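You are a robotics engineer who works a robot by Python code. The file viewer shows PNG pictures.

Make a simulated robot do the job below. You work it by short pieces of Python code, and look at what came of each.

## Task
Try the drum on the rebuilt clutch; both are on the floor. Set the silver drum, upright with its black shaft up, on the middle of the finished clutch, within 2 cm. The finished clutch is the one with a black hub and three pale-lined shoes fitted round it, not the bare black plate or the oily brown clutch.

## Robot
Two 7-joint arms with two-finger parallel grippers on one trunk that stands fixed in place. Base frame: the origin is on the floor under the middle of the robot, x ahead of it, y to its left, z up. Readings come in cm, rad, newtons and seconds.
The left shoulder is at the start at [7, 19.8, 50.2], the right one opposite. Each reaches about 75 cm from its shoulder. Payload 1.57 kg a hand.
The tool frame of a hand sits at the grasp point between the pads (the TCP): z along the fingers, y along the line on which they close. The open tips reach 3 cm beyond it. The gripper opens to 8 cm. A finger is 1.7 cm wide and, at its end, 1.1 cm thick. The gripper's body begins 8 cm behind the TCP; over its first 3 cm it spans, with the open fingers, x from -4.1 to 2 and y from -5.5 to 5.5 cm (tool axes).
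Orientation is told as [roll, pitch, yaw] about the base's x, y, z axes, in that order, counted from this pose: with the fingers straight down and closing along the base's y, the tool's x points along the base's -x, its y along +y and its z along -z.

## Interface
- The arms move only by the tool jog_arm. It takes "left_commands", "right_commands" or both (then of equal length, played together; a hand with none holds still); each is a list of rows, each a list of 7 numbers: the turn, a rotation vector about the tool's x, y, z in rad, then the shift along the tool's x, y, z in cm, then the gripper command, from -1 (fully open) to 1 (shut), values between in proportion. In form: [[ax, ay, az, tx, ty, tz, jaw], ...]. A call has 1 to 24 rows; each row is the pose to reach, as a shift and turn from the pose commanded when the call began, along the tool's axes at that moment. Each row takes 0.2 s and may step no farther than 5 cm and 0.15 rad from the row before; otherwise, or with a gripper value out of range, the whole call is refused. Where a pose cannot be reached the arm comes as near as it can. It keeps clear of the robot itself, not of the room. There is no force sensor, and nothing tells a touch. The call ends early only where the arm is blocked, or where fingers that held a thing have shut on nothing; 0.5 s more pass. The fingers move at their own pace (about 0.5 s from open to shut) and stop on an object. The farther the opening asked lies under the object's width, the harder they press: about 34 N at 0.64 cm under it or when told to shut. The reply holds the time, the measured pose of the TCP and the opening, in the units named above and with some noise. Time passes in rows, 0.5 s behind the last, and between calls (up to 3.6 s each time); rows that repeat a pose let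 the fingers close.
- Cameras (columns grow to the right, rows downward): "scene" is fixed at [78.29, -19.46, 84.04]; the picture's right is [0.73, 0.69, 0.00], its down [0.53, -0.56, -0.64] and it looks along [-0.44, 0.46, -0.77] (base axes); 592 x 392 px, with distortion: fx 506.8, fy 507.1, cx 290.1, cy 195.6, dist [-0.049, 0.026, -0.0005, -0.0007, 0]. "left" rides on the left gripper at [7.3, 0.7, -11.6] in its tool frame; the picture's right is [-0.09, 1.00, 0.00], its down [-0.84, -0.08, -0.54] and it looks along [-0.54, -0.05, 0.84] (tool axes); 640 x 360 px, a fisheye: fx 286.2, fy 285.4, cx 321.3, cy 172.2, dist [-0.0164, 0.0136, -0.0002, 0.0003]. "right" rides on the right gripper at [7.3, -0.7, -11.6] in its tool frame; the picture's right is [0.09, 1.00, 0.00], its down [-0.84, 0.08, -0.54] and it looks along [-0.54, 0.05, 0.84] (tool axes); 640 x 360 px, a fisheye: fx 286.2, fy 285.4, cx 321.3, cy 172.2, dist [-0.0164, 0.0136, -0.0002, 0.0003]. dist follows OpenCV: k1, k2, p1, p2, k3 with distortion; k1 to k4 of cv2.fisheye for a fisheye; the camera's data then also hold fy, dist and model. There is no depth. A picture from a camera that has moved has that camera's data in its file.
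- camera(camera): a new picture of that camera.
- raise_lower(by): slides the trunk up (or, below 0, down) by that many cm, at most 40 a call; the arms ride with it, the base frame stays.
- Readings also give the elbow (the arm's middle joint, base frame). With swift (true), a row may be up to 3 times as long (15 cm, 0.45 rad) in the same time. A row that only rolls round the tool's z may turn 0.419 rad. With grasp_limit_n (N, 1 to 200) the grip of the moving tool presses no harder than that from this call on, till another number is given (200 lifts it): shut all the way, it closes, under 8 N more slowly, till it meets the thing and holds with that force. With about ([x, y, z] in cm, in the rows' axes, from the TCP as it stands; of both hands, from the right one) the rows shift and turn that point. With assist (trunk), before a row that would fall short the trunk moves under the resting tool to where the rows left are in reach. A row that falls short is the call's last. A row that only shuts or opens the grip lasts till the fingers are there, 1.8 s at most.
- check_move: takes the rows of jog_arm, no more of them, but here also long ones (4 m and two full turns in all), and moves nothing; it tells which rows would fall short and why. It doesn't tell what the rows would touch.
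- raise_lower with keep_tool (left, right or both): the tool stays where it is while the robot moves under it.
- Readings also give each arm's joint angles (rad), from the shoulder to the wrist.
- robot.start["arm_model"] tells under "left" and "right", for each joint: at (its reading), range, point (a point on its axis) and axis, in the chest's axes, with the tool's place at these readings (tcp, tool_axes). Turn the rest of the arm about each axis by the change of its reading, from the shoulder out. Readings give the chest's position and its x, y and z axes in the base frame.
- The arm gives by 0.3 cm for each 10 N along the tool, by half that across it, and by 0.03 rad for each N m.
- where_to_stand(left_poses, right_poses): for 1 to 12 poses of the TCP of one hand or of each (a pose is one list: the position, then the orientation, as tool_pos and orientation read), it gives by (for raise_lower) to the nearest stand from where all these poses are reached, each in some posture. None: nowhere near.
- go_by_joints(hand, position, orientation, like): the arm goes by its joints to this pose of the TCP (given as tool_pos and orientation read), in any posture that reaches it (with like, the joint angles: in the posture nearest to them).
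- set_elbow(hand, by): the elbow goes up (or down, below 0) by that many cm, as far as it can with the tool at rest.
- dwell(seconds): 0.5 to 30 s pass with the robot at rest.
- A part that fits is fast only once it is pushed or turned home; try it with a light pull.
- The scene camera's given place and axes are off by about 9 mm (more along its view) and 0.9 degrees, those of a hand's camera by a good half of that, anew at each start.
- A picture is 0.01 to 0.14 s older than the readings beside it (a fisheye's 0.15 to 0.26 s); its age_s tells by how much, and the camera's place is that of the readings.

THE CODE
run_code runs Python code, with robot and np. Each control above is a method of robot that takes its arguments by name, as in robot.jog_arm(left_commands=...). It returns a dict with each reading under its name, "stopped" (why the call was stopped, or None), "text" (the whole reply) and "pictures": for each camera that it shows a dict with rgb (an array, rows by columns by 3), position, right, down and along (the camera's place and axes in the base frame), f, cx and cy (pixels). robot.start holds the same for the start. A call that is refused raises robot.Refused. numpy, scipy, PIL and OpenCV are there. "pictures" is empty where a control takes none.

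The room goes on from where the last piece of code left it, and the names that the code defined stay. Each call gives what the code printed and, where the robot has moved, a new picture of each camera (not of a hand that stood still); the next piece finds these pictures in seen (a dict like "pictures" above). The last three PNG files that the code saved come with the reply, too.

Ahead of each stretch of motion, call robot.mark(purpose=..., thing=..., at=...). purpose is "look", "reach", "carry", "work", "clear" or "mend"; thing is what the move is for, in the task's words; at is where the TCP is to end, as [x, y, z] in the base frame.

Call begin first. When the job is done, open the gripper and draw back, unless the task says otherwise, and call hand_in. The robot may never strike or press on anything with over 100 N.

Request:
begin()

```text
The code runs in /workdir/runs/start0.
t: 0.0
left_tool_pos: [32.32, 38.32, 23.43]
left_orientation: [-0.001, 0.002, -0.001]
left_grip_width: 8.0
left_joint angles: [-0.506, 1.009, 0.496, 2.306, 1.148, -1.829, 0.401]
left_elbow: [3.0, 41.6, 38.31]
right_tool_pos: [50.37, 3.77, 36.49]
right_orientation: [-0.002, 0.003, 0.001]
right_grip_width: 8.0
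right_joint angles: [1.449, 0.023, -1.15, 1.264, 1.314, -1.925, 1.168]
right_elbow: [31.71, -17.7, 48.34]
trunk travel left (down, up): [-7.6, 86.4]
chest position: [0.05, 0.09, 50.25]
chest axes: [[1.0, 0.0, -0.0022], [0.0, 1.0, -0.0014], [0.0022, 0.0014, 1.0]]
at 0 s; pictures: scene, right, left
```

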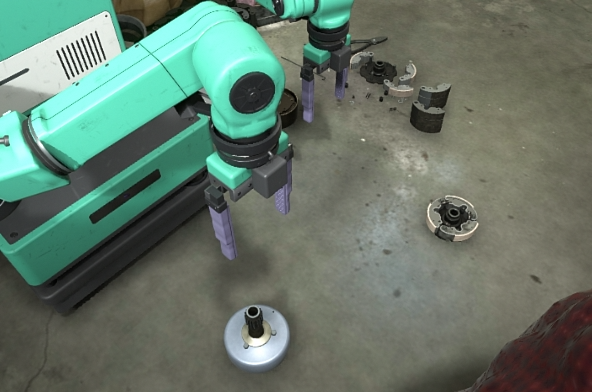

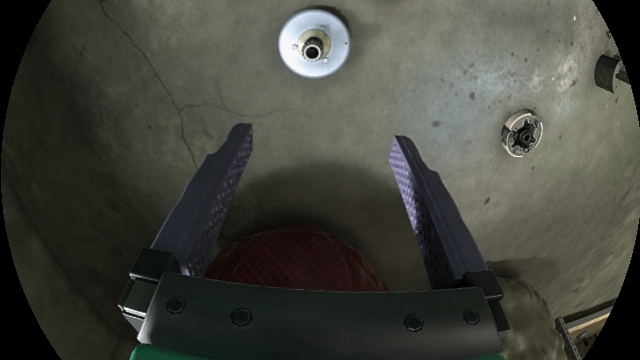

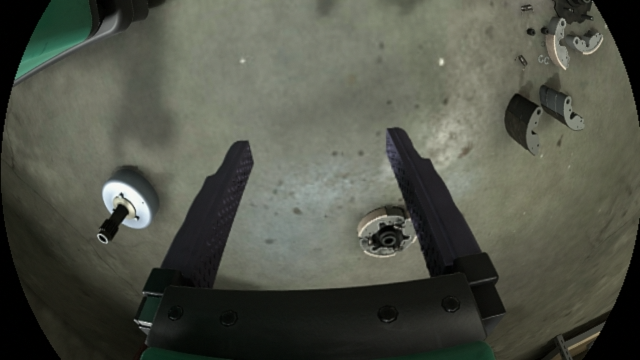

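```python
import cv2
from PIL import Image
S=robot.start
print(S.keys())
for k,p in S['pictures'].items():
    print(k,{a:(b if a!='rgb' else b.shape) for a,b in p.items()})
print(S['arm_model'])
def crop(p,box,name,s=6):
    im=Image.fromarray(p['rgb']).crop(box)
    im=im.resize((im.width*s,im.height*s),Image.BICUBIC); im.save(name)
P=S['pictures']
crop(P['scene'],(200,280,320,390),'a.png',8)
crop(P['scene'],(400,170,510,260),'b.png',8)
crop(P['scene'],(250,0,500,170),'c.png',5)
```

```text
dict_keys(['stopped', 'text', 't', 'left_tool_pos', 'left_orientation', 'left_grip_width', 'left_joint angles', 'left_elbow', 'right_tool_pos', 'right_orientation', 'right_grip_width', 'right_joint angles', 'right_elbow', 'trunk travel left (down, up)', 'chest position', 'chest axes', 'pictures', 'arm_model'])
scene {'position': array([ 78.29, -19.46,  84.04]), 'right': array([0.7274, 0.6862, 0.    ]), 'down': array([ 0.5283, -0.56  , -0.6382]), 'along': array([-0.438 ,  0.4643, -0.7698]), 'f': 506.8, 'cx': 290.1, 'cy': 195.6, 'fy': 507.1, 'dist': array([-0.049 ,  0.026 , -0.0005, -0.0007,  0.    ]), 'model': 'radial', 'age_s': 0.117, 'rgb': (392, 592, 3)}
right {'position': array([43.09,  3.05, 48.07]), 'right': array([-9.380e-02,  9.955e-01, -9.000e-04]), 'down': array([0.8375, 0.0795, 0.5407]), 'along': array([ 0.5384,  0.05  , -0.8412]), 'f': 286.2, 'cx': 321.3, 'cy': 172.2, 'fy': 285.4, 'dist': array([-0.0164,  0.0136, -0.0002,  0.0003]), 'model': 'fisheye', 'age_s': 0.187, 'rgb': (360, 640, 3)}
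left {'position': array([24.91, 38.98, 34.95]), 'right': array([ 0.0937,  0.9956, -0.0027]), 'down': array([ 0.8372, -0.0773,  0.5415]), 'along': array([ 0.5389, -0.053 , -0.8407]), 'f': 286.2, 'cx': 321.3, 'cy': 172.2, 'fy': 285.4, 'dist': array([-0.0164,  0.0136, -0.0002,  0.0003]), 'model': 'fisheye', 'age_s': 0.21, 'rgb': (360, 640, 3)}
{'left': {'at': [-0.50667, 1.00828, 0.49532, 2.30523, 1.14755, -1.82928, 0.40212], 'range': [[-1.15192, 2.96706], [-0.40143, 2.56563], [-2.56563, 2.56563], [0.03491, 2.51327], [-2.86234, 2.86234], [-2.00713, 2.00713], [-3.00197, 3.00197]], 'point': [[6.89, 13.28, 0.06], [6.89, 19.77, 0.07], [4.95, 26.11, -3.42], [3.13, 41.62, -11.76], [12.5, 40.38, -10.5], [31.98, 38.31, -5.49], [32.0, 38.32, -10.99]], 'axis': [[0.0, -1.0, -0.0014], [0.8754, 0.0007, -0.4834], [0.2578, -0.8466, 0.4657], [0.0564, -0.4679, -0.882], [-0.8887, 0.3791, -0.258], [-0.3918, -0.9201, -0.0025], [-0.0032, -0.0014, 1.0]], 'slides': [False, False, False, False, False, False, False], 'tcp': [32.05, 38.34, -26.49], 'tool_axes': [[-1.0, 0.0005, -0.0032], [0.0005, 1.0, 0.0014], [0.0032, 0.0014, -1.0]]}, 'right': {'at': [1.4495, 0.02339, -1.1493, 1.26362, 1.31388, -1.92545, 1.16745], 'range': [[-1.15192, 2.96706], [-0.40143, 2.56563], [-2.56563, 2.56563], [0.03491, 2.51327], [-2.86234, 2.86234], [-2.00713, 2.00713], [-3.00197, 3.00197]], 'point': [[6.89, -13.42, 0.03], [6.89, -19.91, 0.02], [14.33, -20.08, -0.87], [31.88, -17.95, -1.82], [37.8, -10.92, 0.71], [50.19, 3.54, 7.52], [50.21, 3.55, 2.02]], 'axis': [[0.0, -1.0, -0.0014], [-0.1188, 0.0014, -0.9929], [0.9926, -0.0233, -0.1188], [0.0989, -0.4102, 0.9066], [0.3668, 0.8619, 0.35], [0.9198, -0.3924, 0.0024], [0.0034, 0.0017, -1.0]], 'slides': [False, False, False, False, False, False, False], 'tcp': [50.26, 3.58, -13.48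], 'tool_axes': [[-1.0, -0.0001, -0.0034], [-0.0001, 1.0, 0.0017], [0.0034, 0.0017, -1.0]]}}
at 0 s; pictures: a.png, b.png, c.png
```

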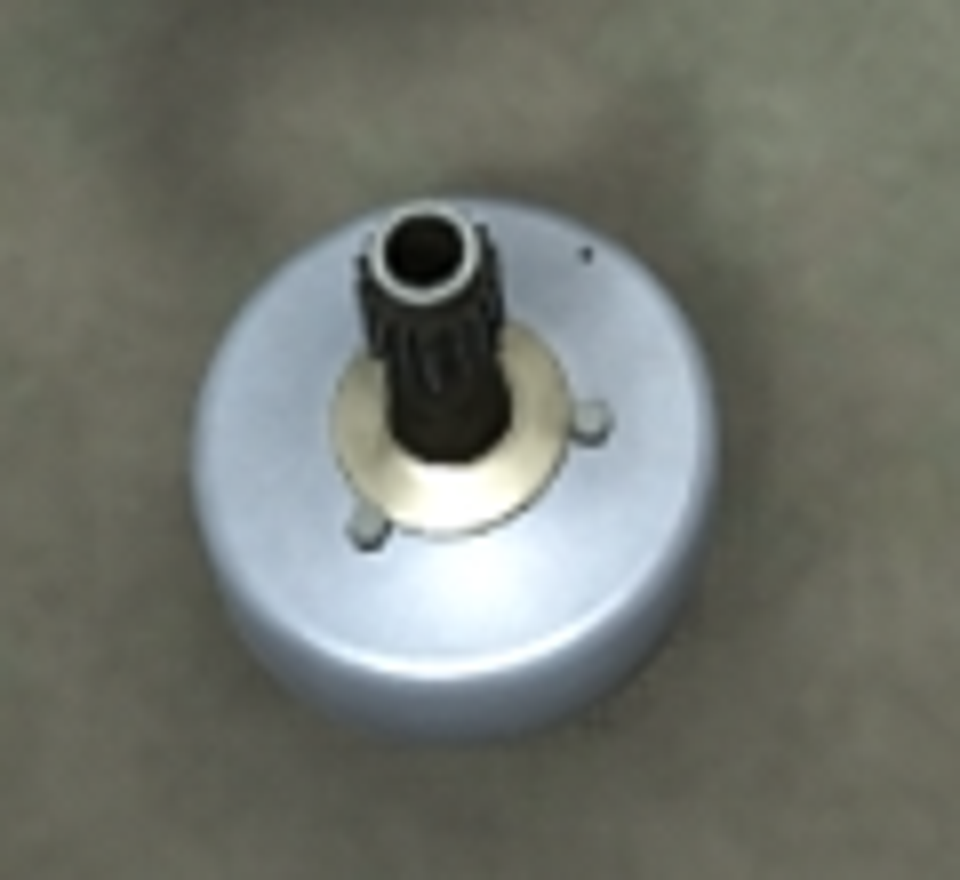

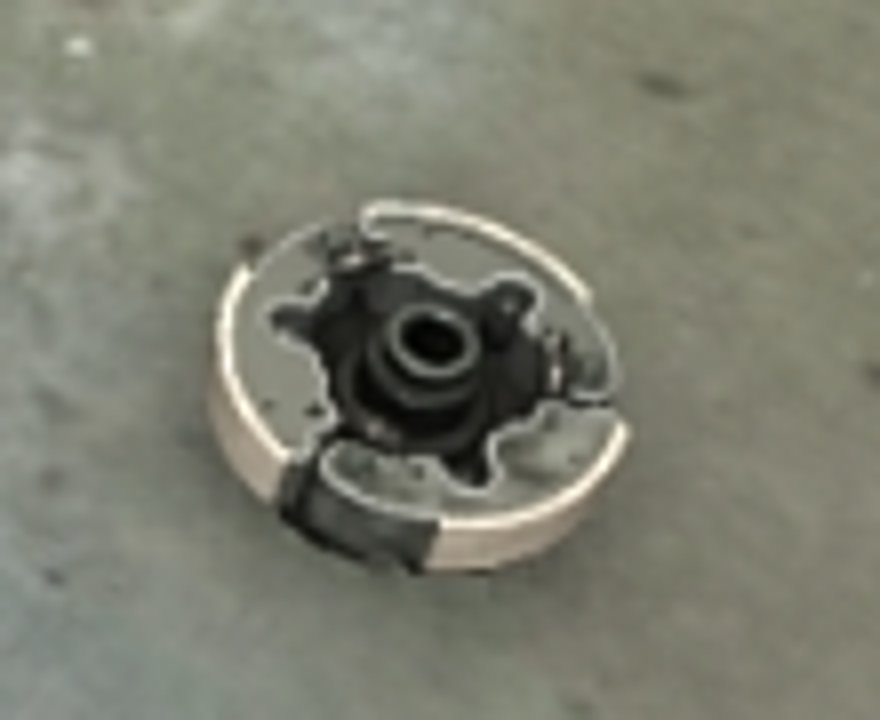

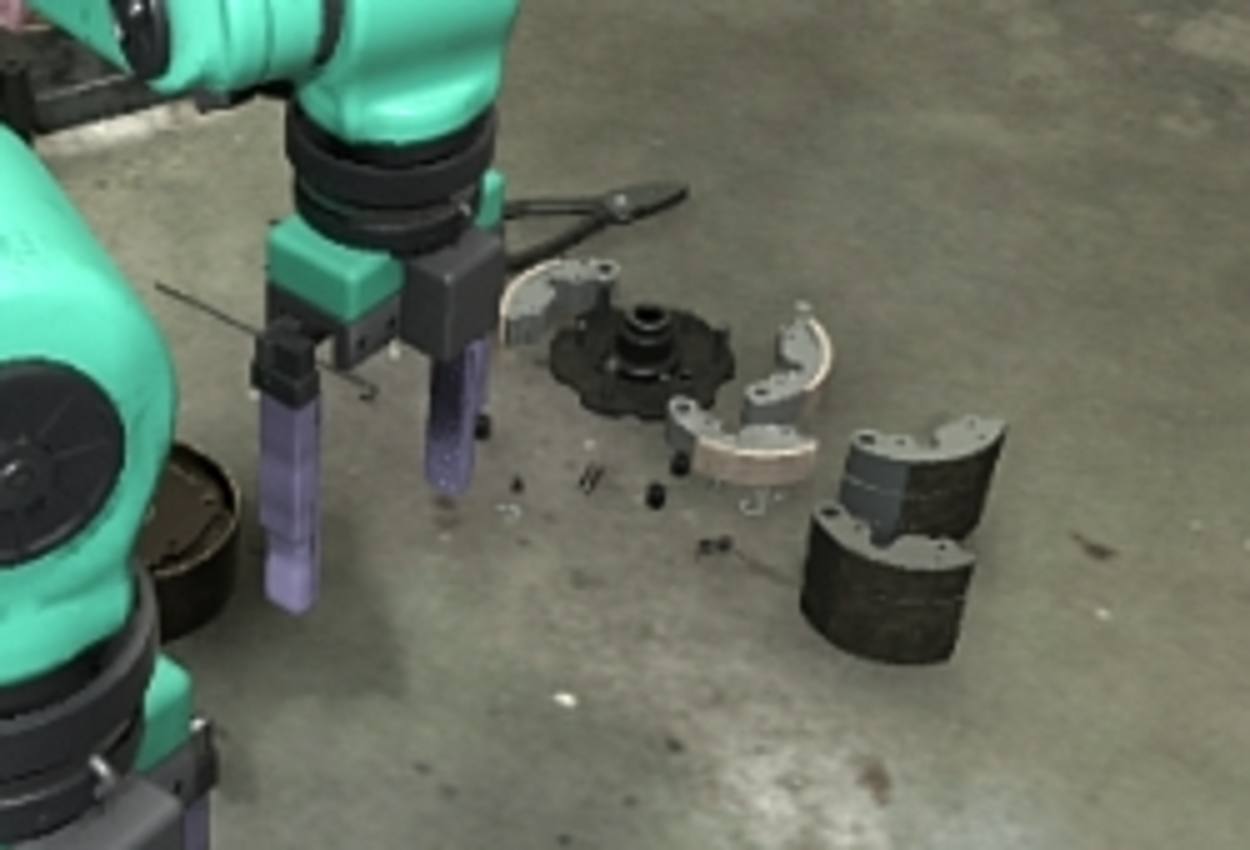

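```python
crop(P['right'],(265,0,365,90),'a.png',9)
crop(P['left'],(80,155,180,255),'b.png',9)
a=Image.fromarray(P['right']['rgb']).crop((485,95,565,175)).resize((720,720),Image.BICUBIC)
b=Image.fromarray(P['left']['rgb']).crop((345,190,425,270)).resize((720,720),Image.BICUBIC)
c=Image.new('RGB',(1440,720));c.paste(a,(0,0));c.paste(b,(720,0));c.save('c.png')
```

```text
at 0 s; pictures: a.png, b.png, c.png
```

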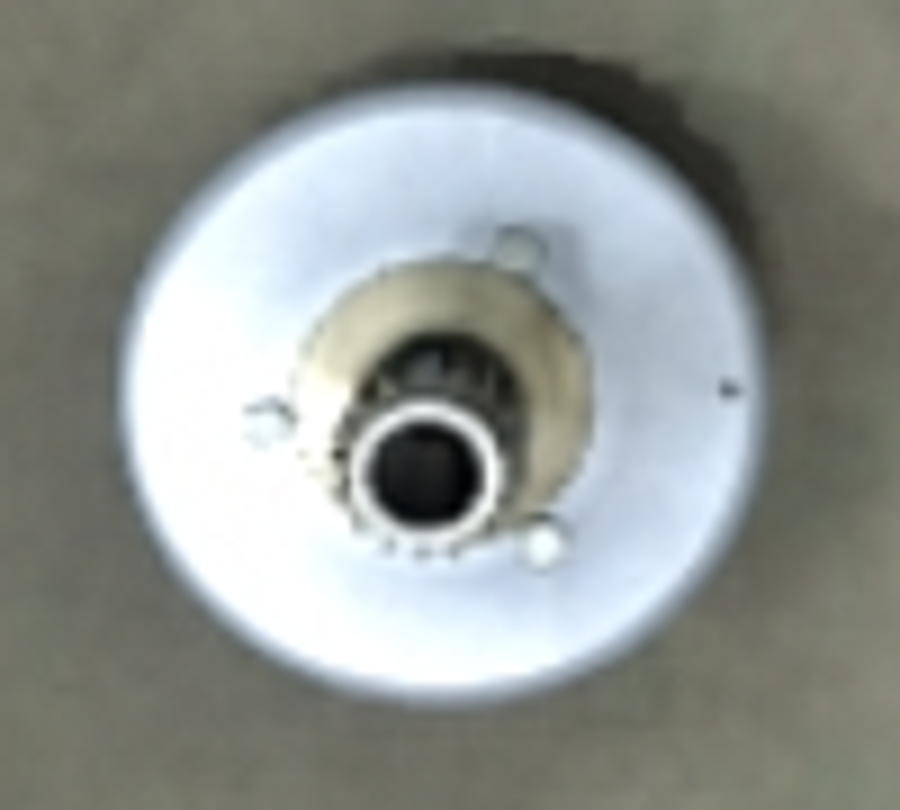

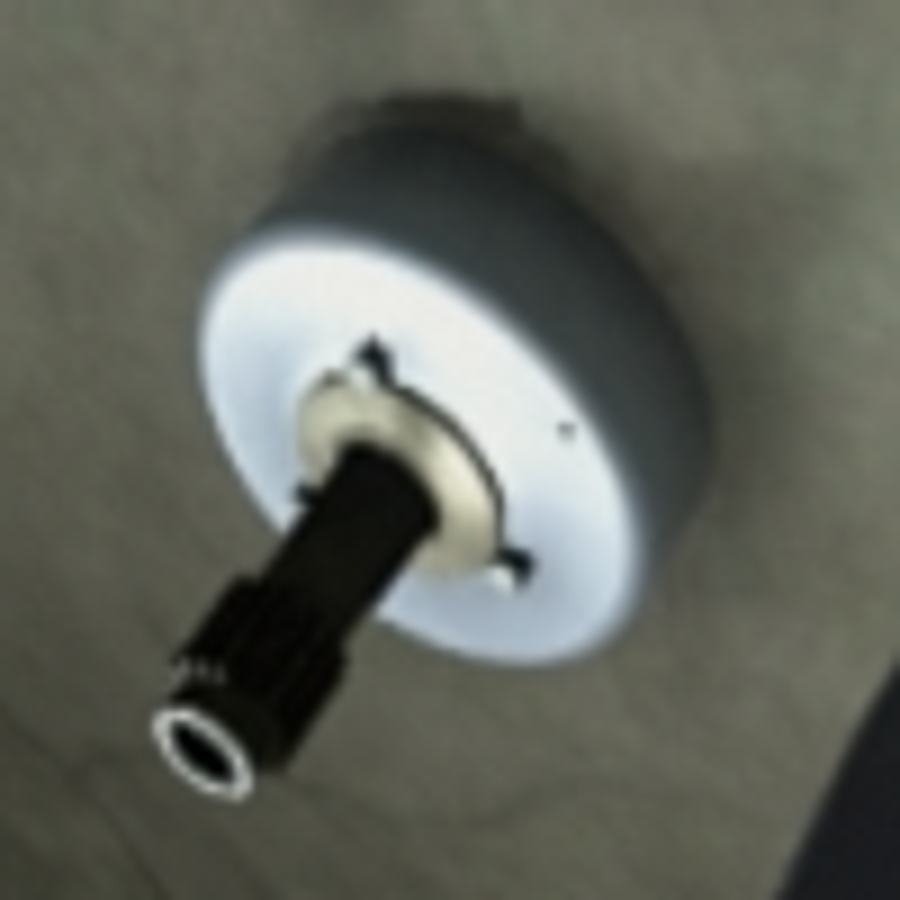

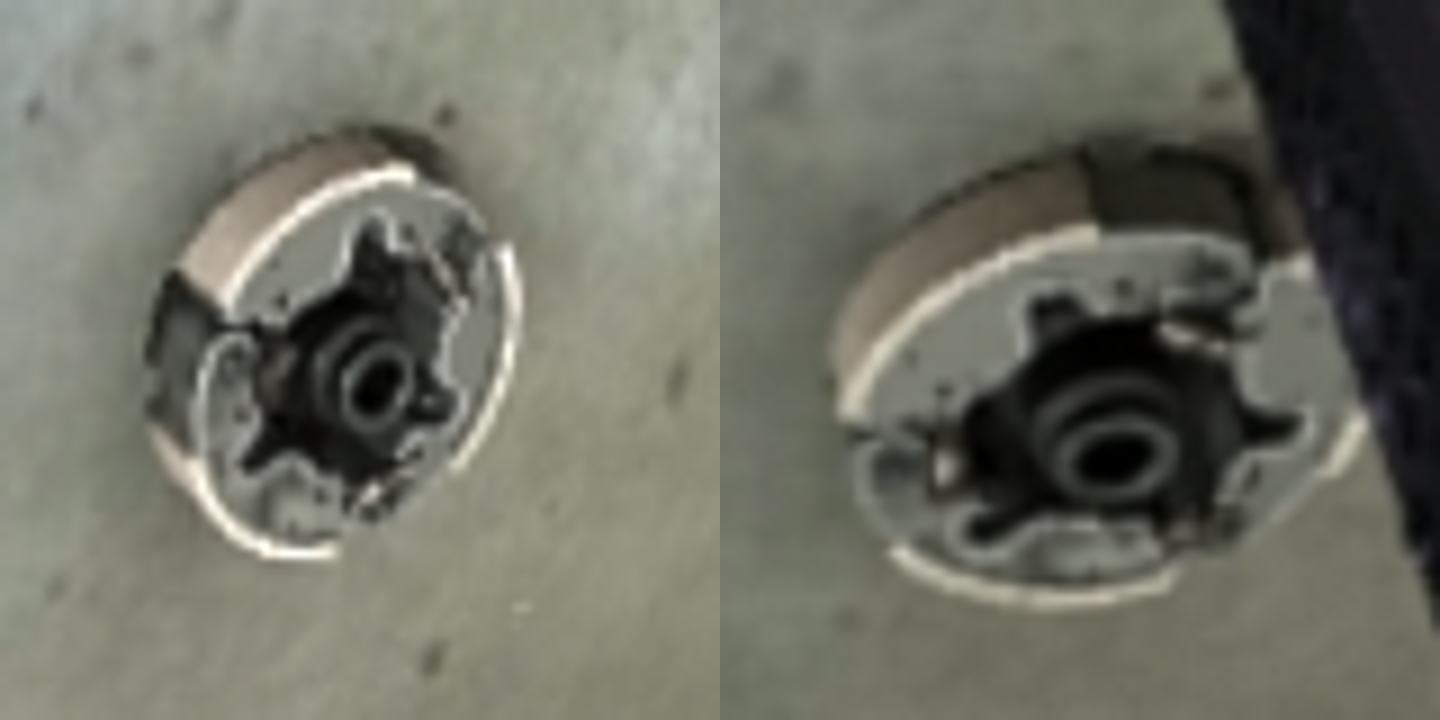

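```python
def KD(p): return np.array([[p['f'],0,p['cx']],[0,p['fy'],p['cy']],[0,0,1.]]), np.array(p['dist'],float)
def Rm(p): return np.stack([p['right'],p['down'],p['along']],1)
def ray(p,uv):
    K,D=KD(p); x=np.array([[uv]],float)
    n=(cv2.fisheye.undistortPoints(x,K,D) if p['model']=='fisheye' else cv2.undistortPoints(x,K,D)).ravel()
    d=Rm(p)@np.array([n[0],n[1],1]); return np.array(p['position'],float),d/np.linalg.norm(d)
def proj(p,X):
    K,D=KD(p); X=np.atleast_2d(X).astype(float); c=(X-p['position'])@Rm(p)
    if p['model']=='fisheye': return cv2.fisheye.projectPoints(c[:,None],np.zeros(3),np.zeros(3),K,D)[0][:,0]
    return cv2.projectPoints(c,np.zeros(3),np.zeros(3),K,D)[0][:,0]
def tri(rs):
    A=np.zeros((3,3));b=np.zeros(3)
    for o,d in rs:
        M=np.eye(3)-np.outer(d,d);A+=M;b+=M@o
    X=np.linalg.solve(A,b)
    return X,[round(float(np.linalg.norm(np.cross(X-o,d))),2) for o,d in rs]
def onz(p,uv,z):
    o,d=ray(p,uv); return o+d*(z-o[2])/d[2]
def px(b,s,x,y): return (b[0]+x/s-.5,b[1]+y/s-.5)
sd=lambda x,y:px((200,280),8,x,y); sc=lambda x,y:px((400,170),8,x,y)
rd=lambda x,y:px((265,0),9,x,y); ld=lambda x,y:px((80,155),9,x,y)
rc=lambda x,y:px((485,95),9,x,y); lc=lambda x,y:px((345,190),9,x-720,y)
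pts={'shaft':dict(scene=sd(424,251),right=rd(425,473),left=ld(203,753)),
'dot':dict(scene=sd(586,254),right=rd(730,390),left=ld(567,431)),
'bolt1':dict(scene=sd(590,417),right=rd(543,545),left=ld(503,577)),
'bolt2':dict(scene=sd(368,527),right=rd(268,425)),
'bolt3':dict(right=rd(518,248),left=ld(362,372)),
'hub':dict(scene=sc(435,341),right=rc(376,387),left=lc(1113,457)),
'c1':dict(scene=sc(246,268),right=rc(414,176),left=lc(1097,233)),
'c2':dict(scene=sc(288,456),right=rc(226,305),left=lc(848,413)),
'c3':dict(scene=sc(441,526),right=rc(194,463),left=lc(893,550)),
'c4':dict(scene=sc(626,427),right=rc(338,552),left=lc(1176,576)),
'c5':dict(scene=sc(588,301),right=rc(458,467),left=lc(1328,472)),
'spot':dict(scene=sc(250,245),right=rc(446,113)),
'spot2':dict(scene=sc(660,85),right=rc(446,113))}
for k,v in pts.items():
    X,r=tri([ray(P[c],uv) for c,uv in v.items()]);print(k,X.round(2),r)
    if len(v)==3:
        for a,b in [('scene','right'),('scene','left'),('right','left')]:
            X,r=tri([ray(P[c],v[c]) for c in (a,b)]);print('    ',a,b,X.round(2),r)
```

```text
shaft [48.77  2.67 11.9 ] [0.45, 0.36, 0.1]
     scene right [48.82  2.69 11.93] [0.4, 0.4]
     scene left [48.8   2.89 11.94] [0.25, 0.25]
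     right left [48.72  2.39 11.77] [0.1, 0.1]
dot [48.06  7.46  3.94] [0.53, 0.38, 0.16]
     scene right [48.09  7.56  3.69] [0.45, 0.45]
     scene left [48.13  7.66  4.03] [0.33, 0.33]
     right left [47.95  7.19  3.84] [0.09, 0.09]
bolt1 [50.98  4.58  4.67] [0.56, 0.36, 0.21]
     scene right [51.05  4.68  4.48] [0.46, 0.46]
     scene left [51.05  4.78  4.75] [0.38, 0.38]
     right left [50.86  4.3   4.58] [0.06, 0.06]
bolt2 [49.36 -0.12  4.4 ] [0.44, 0.44]
bolt3 [45.85  3.43  4.55] [0.13, 0.13]
hub [59.27 47.19  3.87] [1.01, 0.36, 0.76]
     scene right [59.43 48.97  2.46] [0.45, 0.45]
     scene left [59.45 47.2   3.98] [0.87, 0.87]
     right left [58.69 46.5   4.11] [0.16, 0.16]
c1 [54.29 46.63  3.16] [0.91, 0.36, 0.64]
     scene right [54.31 48.39  1.64] [0.42, 0.42]
     scene left [54.46 46.65  3.28] [0.76, 0.76]
     right left [53.83 46.03  3.39] [0.1, 0.1]
c2 [58.3  42.39  3.04] [0.93, 0.32, 0.69]
     scene right [58.46 43.9   1.7 ] [0.43, 0.43]
     scene left [58.46 42.4   3.15] [0.8, 0.8]
     right left [57.8  41.83  3.25] [0.15, 0.15]
c3 [62.24 43.23  2.98] [0.9, 0.3, 0.69]
     scene right [62.47 44.6   1.83] [0.42, 0.42]
     scene left [62.39 43.23  3.08] [0.78, 0.78]
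     right left [61.72 42.67  3.18] [0.16, 0.16]
c4 [64.   48.97  2.93] [0.97, 0.34, 0.8]
     scene right [64.26 50.71  1.63] [0.39, 0.39]
     scene left [64.2  48.95  3.  ] [0.87, 0.87]
     right left [63.29 48.23  3.27] [0.22, 0.22]
c5 [61.23 51.72  3.08] [0.99, 0.41, 0.82]
     scene right [61.42 53.8   1.52] [0.35, 0.35]
     scene left [61.48 51.7   3.13] [0.88, 0.88]
     right left [60.45 50.86  3.53] [0.21, 0.21]
spot [53.17 51.36 -1.05] [0.43, 0.43]
spot2 [ 56.34  68.56 -12.04] [5.1, 5.1]
at 0 s; pictures: none, as the robot has not moved
```

```python
def ortho(p,x0=20,x1=85,y0=-15,y1=85,res=0.125,z=0):
    xs=np.arange(x0,x1,res);ys=np.arange(y0,y1,res)
    Y,X=np.meshgrid(ys,xs)
    uv=proj(p,np.stack([X.ravel(),Y.ravel(),np.full(X.size,z)],1)).reshape(X.shape+(2,)).astype(np.float32)
    return cv2.remap(p['rgb'],uv[...,0],uv[...,1],cv2.INTER_CUBIC),uv
O={k:ortho(P[k]) for k in P}
for k in O: Image.fromarray(O[k][0]).resize((1200,780),Image.BICUBIC).save(k+'_o.png')
```

```text
at 0 s; pictures: scene_o.png, right_o.png, left_o.png
```

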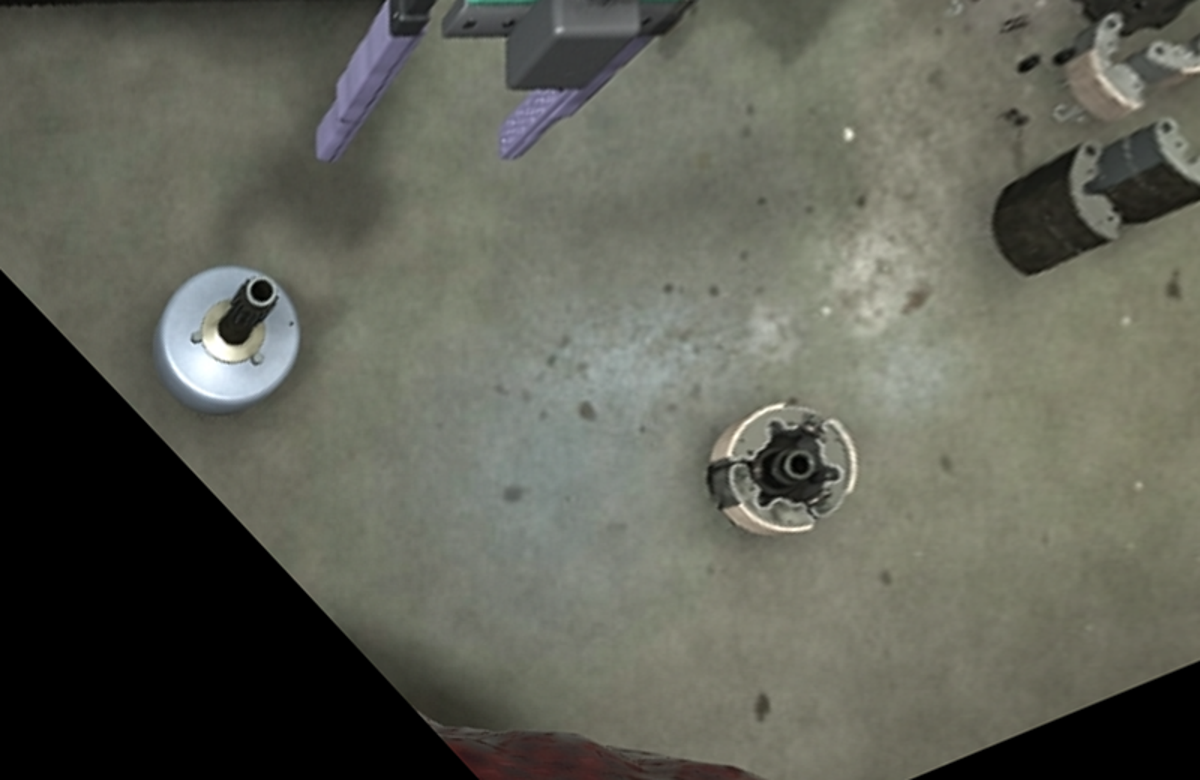

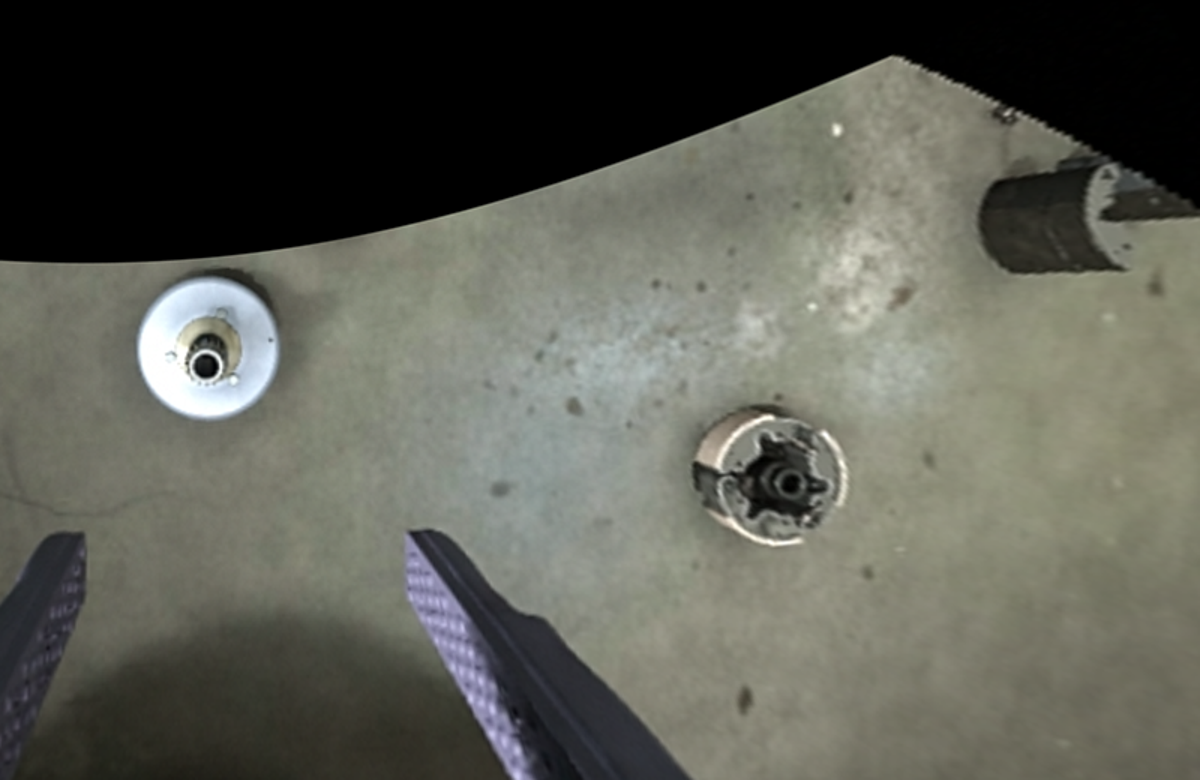

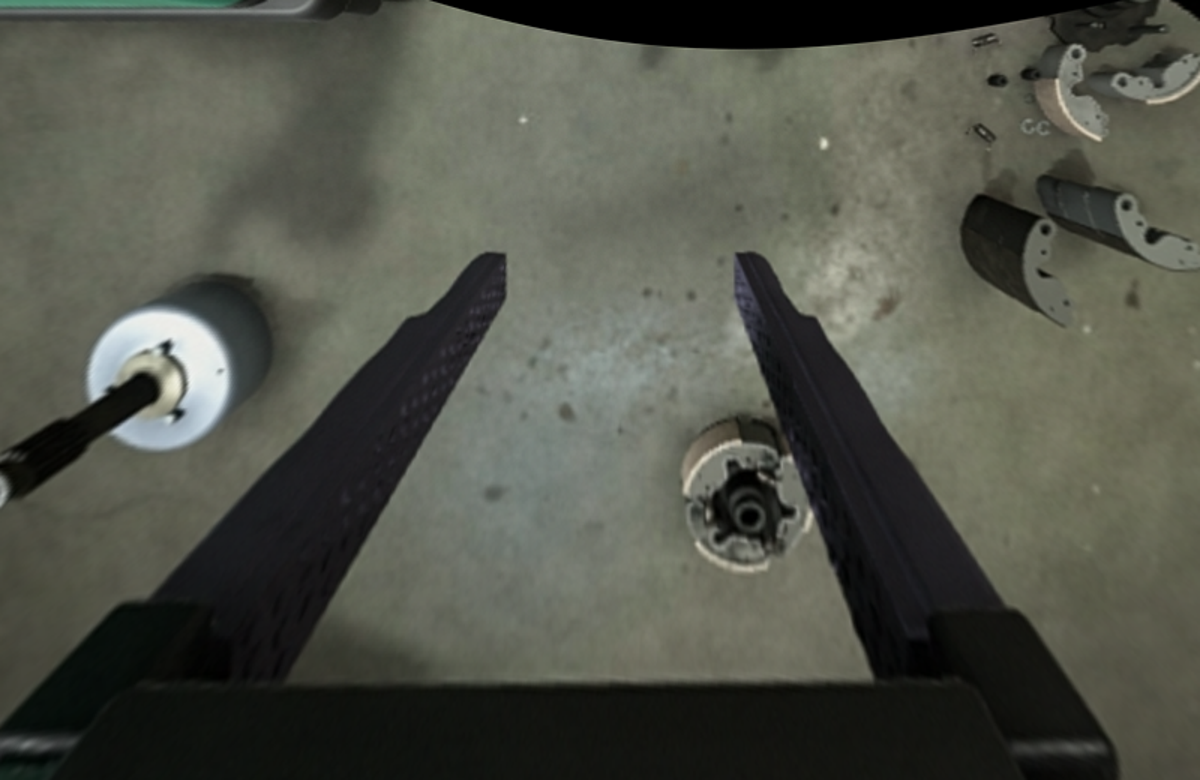

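```python
from scipy.optimize import least_squares
from scipy.spatial.transform import Rotation as Rot
def o2uv(c,x,y): return tuple(proj(P[c],[20+y/12-.0625,-15+x/12-.0625,0])[0])
fl=[dict(scene=(848,134),right=(837,129),left=(824,143)),
dict(scene=(762,201),right=(750,197),left=(739,208)),
dict(scene=(861,201),right=(848,197),left=(834,209)),
dict(scene=(668,288),right=(656,284),left=(647,293)),
dict(scene=(714,291),right=(701,286),left=(691,295)),
dict(scene=(587,410),right=(574,406),left=(566,411)),
dict(scene=(513,494),right=(500,489),left=(494,492)),
dict(scene=(917,299),right=(902,295),left=(886,307)),
dict(scene=(1174,286),right=(1156,283),left=(1133,295)),
dict(scene=(1126,321),right=(1108,317),left=(1087,329)),
dict(scene=(1138,485),right=(1118,481),left=(1095,489)),
dict(scene=(643,429),right=(629,424),left=(621,430)),
dict(scene=(762,706),right=(745,699)),
dict(scene=(885,578),right=(868,572)),
dict(scene=(945,463),right=(929,459)),
dict(scene=(826,311),right=(812,306))]
fl=[{c:o2uv(c,*v) for c,v in f.items()} for f in fl]
ob={k:v for k,v in pts.items() if not k.startswith('spot')}
def corr(p,d):
    q=dict(p);R=Rm(p);R2=R@Rot.from_rotvec(d[3:]).as_matrix()
    q['position']=np.array(p['position'])+R@d[:3];q['right'],q['down'],q['along']=R2.T;return q
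cams=['scene','right','left']
sig={'scene':np.array([.5,.5,.9,.009,.009,.009]),'right':np.array([.3,.3,.3,.005,.005,.005]),'left':np.array([.3,.3,.3,.006,.006,.006])}
def res(x):
    C={c:corr(P[c],x[6*i:6*i+6]) for i,c in enumerate(cams)}
    r=[x[6*i:6*i+6]/sig[c] for i,c in enumerate(cams)];j=18
    for f in fl:
        X=[x[j],x[j+1],0];j+=2
        for c,uv in f.items(): r.append((proj(C[c],X)[0]-uv)/.4)
    for f in ob.values():
        X=x[j:j+3];j+=3
        for c,uv in f.items(): r.append((proj(C[c],X)[0]-uv)/.5)
    return np.concatenate(r)
x0=np.concatenate([np.zeros(18)]+[onz(P['right'],f['right'],0)[:2] for f in fl]+[tri([ray(P[c],uv) for c,uv in v.items()])[0] for v in ob.values()])
s=least_squares(res,x0);print(s.cost,len(s.fun));print(s.x[:18].reshape(3,6).round(4))
for k,X in zip(ob,s.x[18+2*len(fl):].reshape(-1,3)):print(k,X.round(2))
D0={c:s.x[6*i:6*i+6] for i,c in enumerate(cams)}
C={c:corr(P[c],D0[c]) for c in cams}
def overlay(p,box,circs,name,s=8):
    im=np.array(Image.fromarray(p['rgb']).crop(box).resize(((box[2]-box[0])*s,(box[3]-box[1])*s),Image.BICUBIC))
    t=np.linspace(0,2*np.pi,90)
    for (x,y,z,r) in circs:
        uv=proj(p,np.stack([x+r*np.cos(t),y+r*np.sin(t),z+0*t],1))
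        for u in ((uv-box[:2]+.5)*s): cv2.circle(im,(int(u[0]),int(u[1])),1,(255,0,0),-1)
    if name: Image.fromarray(im).save(name)
    return im
for yaw in [0,.4,.8,1.2]:
    print(yaw,robot.where_to_stand(right_poses=[[48.7,2.5,9.5,0,0,0],[59,47,9.5,0,0,yaw]])['text'])
for yaw in [0,-.4,-.8]:
    print('L',yaw,robot.where_to_stand(left_poses=[[48.7,2.5,9.5,0,0,yaw],[48.7,2.5,18,0,0,yaw],[59,47,18,0,0,0],[59,47,9.5,0,0,0]])['text'])
```

```text
11.174479115330724 168
[[ 0.1473  0.322   0.1815 -0.0056 -0.0076  0.0103]
 [-0.0279  0.0181  0.3639 -0.0054 -0.007   0.0021]
 [-0.0022 -0.0831 -0.4358 -0.002   0.0045 -0.0025]]
shaft [49.02  2.14 11.76]
dot [48.33  6.91  3.64]
bolt1 [51.26  4.03  4.42]
bolt2 [49.55 -0.71  4.22]
bolt3 [46.19  3.17  4.41]
hub [59.71 47.    3.18]
c1 [54.71 46.49  2.39]
c2 [58.73 42.14  2.37]
c3 [62.68 42.96  2.35]
c4 [64.45 48.76  2.27]
c5 [61.68 51.57  2.35]
0 by: None
0.4 by: None
0.8 by: None
1.2 by: None
L 0 by: None
L -0.4 by: None
L -0.8 by: None
at 0 s; pictures: scene
```

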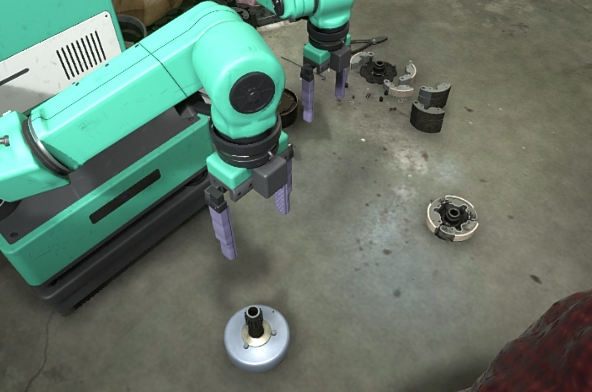

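```python
for pit in [-.5,-.6,-.7,-.8,-.9]:
  for y0,y1 in [(-.4,.47),(-.6,.2)]:
    print(pit,y0,y1,robot.where_to_stand(left_poses=[[49,2.1,9.5,0,pit,y0],[49,2.1,17,0,pit,y0],[59.7,47,17,0,pit,y1],[59.7,47,9.5,0,pit,y1]])['text'])
dx,dy=49.02,2.14
dc=[(dx,dy,0,5.45),(dx,dy,3.4,5.45),(dx,dy,11.76,1.0),(dx,dy,10.7,1.35),(dx,dy,8.6,1.35)]
cc=[(59.71,47,2.35,5.05),(59.71,47,0,5.05),(59.71,47,3.18,1.1)]
Image.fromarray(np.hstack([overlay(C['scene'],(210,290,300,380),dc,None,6),overlay(C['right'],(270,0,360,90),dc,None,6),overlay(C['left'],(85,160,175,250),dc,None,6)])).save('a.png')
Image.fromarray(np.hstack([overlay(C['scene'],(418,183,488,253),cc,None,8),overlay(C['right'],(487,98,557,168),cc,None,8),overlay(C['left'],(352,196,422,266),cc,None,8)])).save('b.png')
```

```text
-0.5 -0.4 0.47 by: None
-0.5 -0.6 0.2 by: None
-0.6 -0.4 0.47 by: None
-0.6 -0.6 0.2 by: None
-0.7 -0.4 0.47 by: 0.0
-0.7 -0.6 0.2 by: None
-0.8 -0.4 0.47 by: None
-0.8 -0.6 0.2 by: 0.0
-0.9 -0.4 0.47 by: None
-0.9 -0.6 0.2 by: None
at 0 s; pictures: scene, a.png, b.png
```

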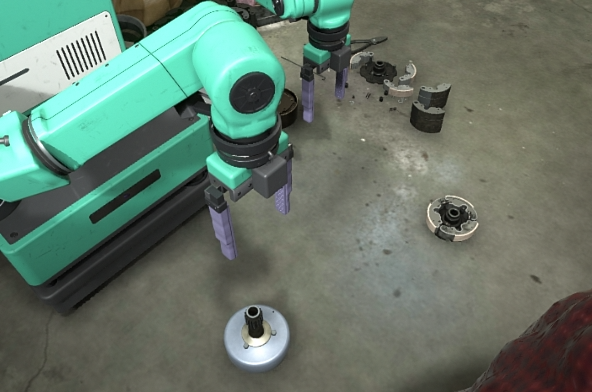

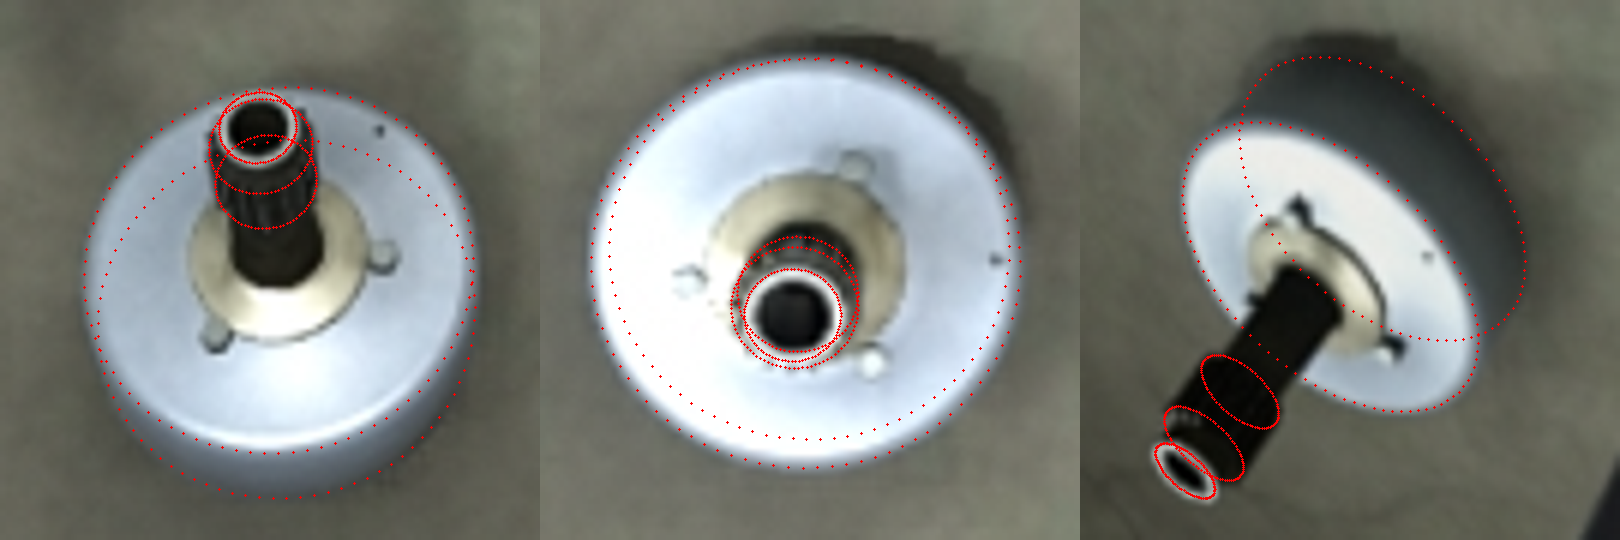

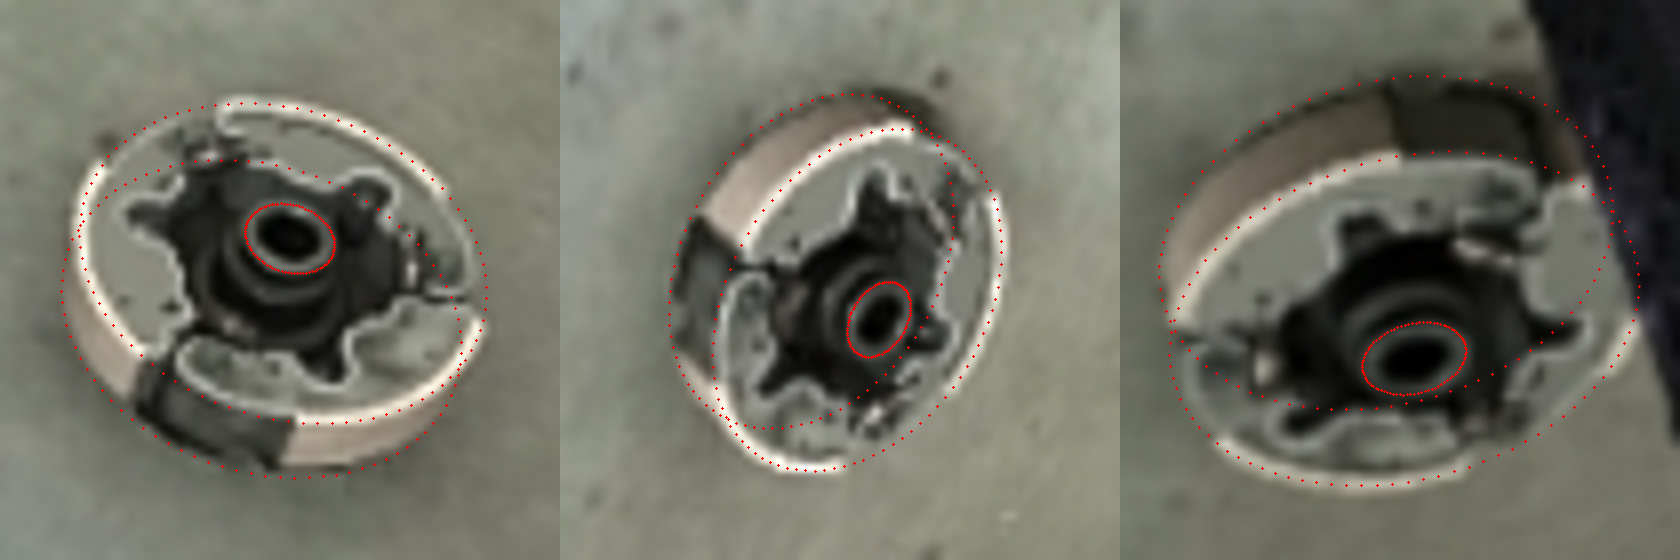

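```python
M=S['arm_model']['left'];at=np.array(M['at']);rng=np.array(M['range'])
R0=np.diag([-1.,1,-1])
def ori(o): return Rot.from_euler('xyz',o).as_matrix()@R0
def fk(q,dz=0):
    T=np.eye(4);Pj=[]
    for i in range(7):
        p=np.array(M['point'][i]);Pj.append((T@np.r_[p,1])[:3])
        R=Rot.from_rotvec(np.array(M['axis'][i])*(q[i]-at[i])).as_matrix();A=np.eye(4);A[:3,:3]=R;A[:3,3]=p-R@p;T=T@A
    Rc=np.array(S['chest axes']).T;pc=np.array(S['chest position'])+[0,0,dz]
    return Rc@(T@np.r_[M['tcp'],1])[:3]+pc,Rc@T[:3,:3]@np.array(M['tool_axes']).T,np.array(Pj)@Rc.T+pc
def ik(p,R,q0,dz=0):
    def f(q):
        a,B,_=fk(q,dz);return np.r_[a-p,20*Rot.from_matrix(B@R.T).as_rotvec(),.1*(q-q0)]
    s=least_squares(f,np.clip(q0,rng[:,0]+.031,rng[:,1]-.031),bounds=(rng[:,0]+.03,rng[:,1]-.03));return s.x,np.linalg.norm(s.fun[:6])
print(fk(at)[0])
cur_p=np.array(S['left_tool_pos']);cur_R=ori([0,0,0])
def mkrows(poses,p0=None,Rr=None):
    p0=cur_p if p0 is None else p0;Rr=cur_R if Rr is None else Rr
    return [[*map(float,Rot.from_matrix(Rr.T@R).as_rotvec()),*map(float,Rr.T@(np.array(p)-p0)),float(j)] for p,R,j in poses]
for pit in [-.6,-.7,-.8]:
  for y0,y1 in [(-.4,.47),(-.6,.3),(-.8,.3),(-.8,0)]:
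    R1=ori([0,pit,y0]);R2=ori([0,pit,y1]);g=np.array([49,2.1,9.6])
    ps=[(g-9*R1[:,2],R1,-1),(g,R1,-1),(g+[0,0,6],R1,-1),([59.7,47,15.6],R2,-1),([59.7,47,12.8],R2,-1),([59.7,47,9.6],R2,-1)]
    print(pit,y0,y1,robot.check_move(left_commands=mkrows(ps))['text'])
    q=at
    for i,(p,R,_) in enumerate(ps):
        q,e=ik(np.array(p),R,q)
        if i in(0,1,5):print('    ',q.round(2),round(e,2),fk(q)[2][[3,5]].round(0).tolist())
```

```text
[32.041722 38.392914 23.635814]
-0.6 -0.4 0.47 every row is in reach
     [ 0.07  0.28 -0.75  2.07  0.02 -1.37  0.43] 0.0 [[11.0, 25.0, 26.0], [33.0, 9.0, 34.0]]
     [ 0.19  0.18 -0.78  1.64  0.02 -1.09  0.44] 0.0 [[13.0, 22.0, 26.0], [38.0, 7.0, 27.0]]
     [ 0.66  0.5  -0.39  0.74  0.37 -0.79  0.47] 0.0 [[23.0, 31.0, 34.0], [49.0, 42.0, 27.0]]
-0.6 -0.6 0.3 every row is in reach
     [ 0.08  0.35 -0.67  2.09  0.23 -1.33  0.2 ] 0.0 [[11.0, 27.0, 26.0], [35.0, 12.0, 34.0]]
     [ 0.2   0.22 -0.74  1.67  0.2  -1.07  0.17] 0.0 [[14.0, 23.0, 26.0], [39.0, 9.0, 27.0]]
     [ 0.65  0.53 -0.35  0.75  0.54 -0.77  0.19] 0.0 [[22.0, 32.0, 34.0], [48.0, 43.0, 27.0]]
-0.6 -0.8 0.3 every row is in reach
     [ 0.13  0.4  -0.6   2.07  0.46 -1.32 -0.05] 0.0 [[12.0, 28.0, 27.0], [37.0, 14.0, 34.0]]
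     [ 0.23  0.25 -0.7   1.66  0.4  -1.08 -0.1 ] 0.0 [[15.0, 24.0, 27.0], [41.0, 11.0, 27.0]]
     [ 0.65  0.52 -0.34  0.75  0.53 -0.77  0.18] 0.0 [[22.0, 32.0, 34.0], [48.0, 43.0, 27.0]]
-0.6 -0.8 0 every row is in reach
     [ 0.13  0.4  -0.6   2.07  0.46 -1.32 -0.05] 0.0 [[12.0, 28.0, 27.0], [37.0, 14.0, 34.0]]
     [ 0.23  0.25 -0.7   1.66  0.4  -1.08 -0.1 ] 0.0 [[15.0, 24.0, 27.0], [41.0, 11.0, 27.0]]
     [ 0.78  0.56 -0.36  0.58  0.89 -0.78 -0.41] 0.0 [[24.0, 32.0, 37.0], [48.0, 47.0, 27.0]]
-0.7 -0.4 0.47 left hand would fall short: row 2 (row 2: the arm would meet the robot's body; short by 8.7 cm and 0.0 rad; another posture of the arm reaches the last pose; with assist the robot looks for a place from which the rows are in reach)
     [-0.06  0.29 -0.72  2.1  -0.09 -1.21  0.41] 0.0 [[8.0, 25.0, 26.0], [31.0, 10.0, 33.0]]
     [ 0.1   0.17 -0.74  1.66 -0.08 -0.96  0.43] 0.0 [[11.0, 22.0, 26.0], [37.0, 7.0, 26.0]]
     [ 0.55  0.49 -0.31  0.83  0.23 -0.7   0.55] 0.0 [[21.0, 31.0, 32.0], [48.0, 41.0, 26.0]]
-0.7 -0.6 0.3 left hand would fall short: row 2 (row 2: the arm would meet the robot's body; short by 6.6 cm and 0.0 rad; another posture of the arm reaches the last pose; with assist the robot looks for a place from which the rows are in reach)
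     [-0.04  0.36 -0.62  2.13  0.18 -1.17  0.15] 0.0 [[8.0, 27.0, 26.0], [33.0, 13.0, 33.0]]
     [ 0.11  0.21 -0.69  1.69  0.15 -0.95  0.12] 0.0 [[12.0, 23.0, 26.0], [38.0, 10.0, 26.0]]
     [ 0.54  0.52 -0.27  0.86  0.44 -0.68  0.23] 0.0 [[21.0, 32.0, 33.0], [47.0, 43.0, 26.0]]
-0.7 -0.8 0.3 every row is in reach
     [ 0.01  0.42 -0.54  2.11  0.46 -1.18 -0.11] 0.0 [[10.0, 29.0, 27.0], [36.0, 16.0, 33.0]]
     [ 0.16  0.25 -0.65  1.69  0.4  -0.97 -0.17] 0.0 [[13.0, 24.0, 26.0], [40.0, 12.0, 26.0]]
     [ 0.54  0.51 -0.24  0.86  0.43 -0.69  0.21] 0.0 [[21.0, 31.0, 33.0], [47.0, 43.0, 26.0]]
-0.7 -0.8 0 every row is in reach
     [ 0.01  0.42 -0.54  2.11  0.46 -1.18 -0.11] 0.0 [[10.0, 29.0, 27.0], [36.0, 16.0, 33.0]]
     [ 0.16  0.25 -0.65  1.69  0.4  -0.97 -0.17] 0.0 [[13.0, 24.0, 26.0], [40.0, 12.0, 26.0]]
     [ 0.63  0.57 -0.24  0.74  0.88 -0.72 -0.41] 0.0 [[22.0, 33.0, 35.0], [46.0, 47.0, 26.0]]
-0.8 -0.4 0.47 left hand would fall short: row 1 (row 1: the arm would meet the robot's body; short by 3.7 cm and 0.087 rad; another posture of the arm reaches the last pose; with assist the robot looks for a place from which the rows are in reach)
     [-0.19  0.28 -0.67  2.1  -0.18 -1.02  0.38] 0.0 [[4.0, 25.0, 26.0], [29.0, 10.0, 31.0]]
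     [ 0.01  0.14 -0.68  1.65 -0.17 -0.81  0.4 ] 0.0 [[9.0, 22.0, 25.0], [35.0, 8.0, 24.0]]
     [ 0.47  0.45 -0.22  0.87  0.07 -0.6   0.61] 0.0 [[20.0, 30.0, 31.0], [46.0, 40.0, 24.0]]
-0.8 -0.6 0.3 left hand would fall short: row 2 (row 2: the arm would meet the robot's body; short by 9.0 cm and 0.0 rad; another posture of the arm reaches the last pose; with assist the robot looks for a place from which the rows are in reach)
     [-0.17  0.35 -0.57  2.14  0.14 -1.    0.09] 0.0 [[5.0, 27.0, 26.0], [31.0, 14.0, 31.0]]
     [ 0.03  0.18 -0.63  1.7   0.12 -0.81  0.06] 0.0 [[10.0, 23.0, 26.0], [37.0, 11.0, 24.0]]
     [ 0.46  0.48 -0.18  0.91  0.35 -0.58  0.24] 0.0 [[19.0, 31.0, 31.0], [45.0, 43.0, 24.0]]
-0.8 -0.8 0.3 left hand would fall short: row 2 (row 2: the arm would meet the robot's body; short by 4.2 cm and 0.0 rad; another posture of the arm reaches the last pose; with assist the robot looks for a place from which the rows are in reach)
     [-0.1   0.43 -0.48  2.13  0.48 -1.03 -0.19] 0.0 [[7.0, 29.0, 27.0], [34.0, 18.0, 31.0]]
     [ 0.09  0.24 -0.6   1.71  0.42 -0.86 -0.25] 0.0 [[11.0, 24.0, 26.0], [39.0, 13.0, 24.0]]
     [ 0.46  0.46 -0.13  0.91  0.33 -0.59  0.21] 0.0 [[19.0, 31.0, 31.0], [45.0, 43.0, 24.0]]
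-0.8 -0.8 0 left hand would fall short: row 2 (row 2: the arm would meet the robot's body; short by 4.2 cm and 0.0 rad; another posture of the arm reaches the last pose; with assist the robot looks for a place from which the rows are in reach)
     [-0.1   0.43 -0.48  2.13  0.48 -1.03 -0.19] 0.0 [[7.0, 29.0, 27.0], [34.0, 18.0, 31.0]]
     [ 0.09  0.24 -0.6   1.71  0.42 -0.86 -0.25] 0.0 [[11.0, 24.0, 26.0], [39.0, 13.0, 24.0]]
     [ 0.54  0.57 -0.17  0.82  0.91 -0.64 -0.46] 0.0 [[20.0, 33.0, 33.0], [45.0, 47.0, 24.0]]
at 0 s; pictures: scene
```

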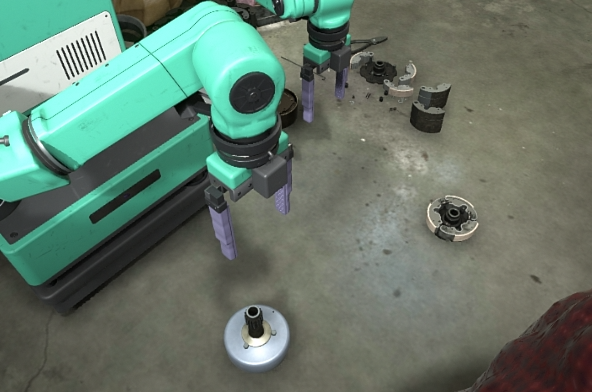

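```python
def ease(n):
    t=np.arange(1,n+1)/n;return .5-.5*np.cos(np.pi*t)
def bez(c,t):
    c=[np.array(a,float) for a in c]
    while len(c)>1:c=[a*(1-t)+b*t for a,b in zip(c,c[1:])]
    return c[0]
def go(ps,check=True,**kw):
    global cur_p,cur_R,last
    rows=mkrows(ps)
    if check:
        t=robot.check_move(left_commands=rows)['text']
        if 'every row' not in t: print('NOT MOVED',t);return
    last=robot.jog_arm(left_commands=rows,**kw);print(last['text'])
    cur_p,cur_R=np.array(ps[-1][0],float),ps[-1][1];return last
PIT=-.6;Y0=-.7;Y1=.3
g=np.array([49.0,2.15,9.5]);R1=ori([0,PIT,Y0]);pre=g-8*R1[:,2]
ps=[(bez([cur_p,[37,26,23],pre-5*R1[:,2]+[0,2,0],pre],t),ori([0,PIT*t,Y0*t]),-1) for t in ease(16)]
robot.mark(purpose='reach',thing='silver drum (its black shaft)',at=g.tolist())
go(ps);
```

```text
t: 4.0
left_tool_pos: [45.36, 4.99, 16.03]
left_orientation: [-0.004, -0.601, -0.7]
left_grip_width: 8.0
left_joint angles: [0.332, 0.661, -0.93, 2.082, 0.456, -1.133, 0.367]
left_elbow: [15.35, 33.39, 30.9]
right_tool_pos: [50.38, 3.77, 36.49]
right_orientation: [-0.002, 0.003, 0.001]
right_grip_width: 8.0
right_joint angles: [1.45, 0.021, -1.15, 1.26, 1.314, -1.925, 1.168]
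right_elbow: [32.01, -17.82, 48.27]
left joints allow a turn about the tool's z of: [4.538, -0.873]
trunk travel left (down, up): [-7.6, 86.4]
chest position: [0.07, 0.05, 50.29]
chest axes: [[1.0, 0.0, -0.0027], [0.0, 1.0, -0.0007], [0.0027, 0.0007, 1.0]]
at 4 s; pictures: scene, left
```

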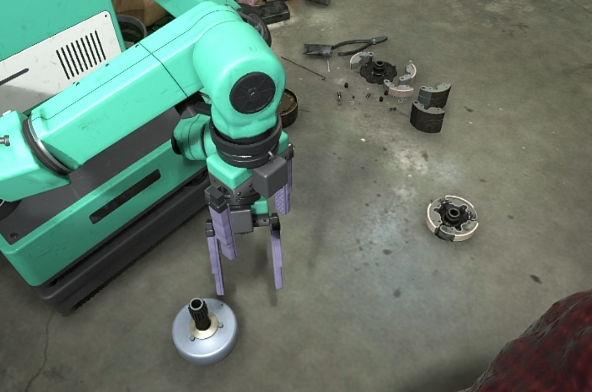

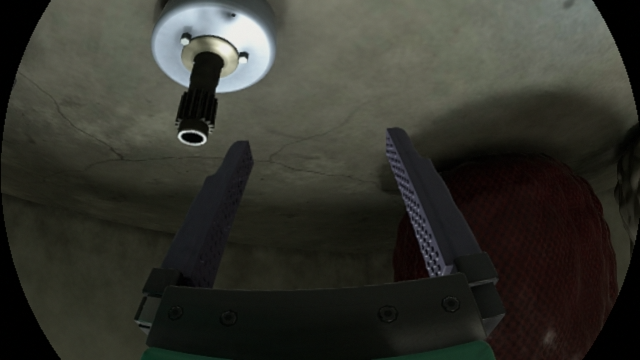

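```python
P1={c:robot.camera(camera=c)['pictures'][c] for c in cams}
print(np.abs(P1['scene']['rgb'][290:370,165:245].astype(float)-seen['scene']['rgb'][290:370,165:245]).mean())
crop(P1['scene'],(150,275,270,385),'a.png',8)
crop(P1['left'],(130,0,300,160),'b.png',6)
Image.fromarray(P1['right']['rgb']).resize((1280,720),Image.BICUBIC).save('c.png')
```

```text
0.8241666666666667
at 4 s; pictures: a.png, b.png, c.png
```

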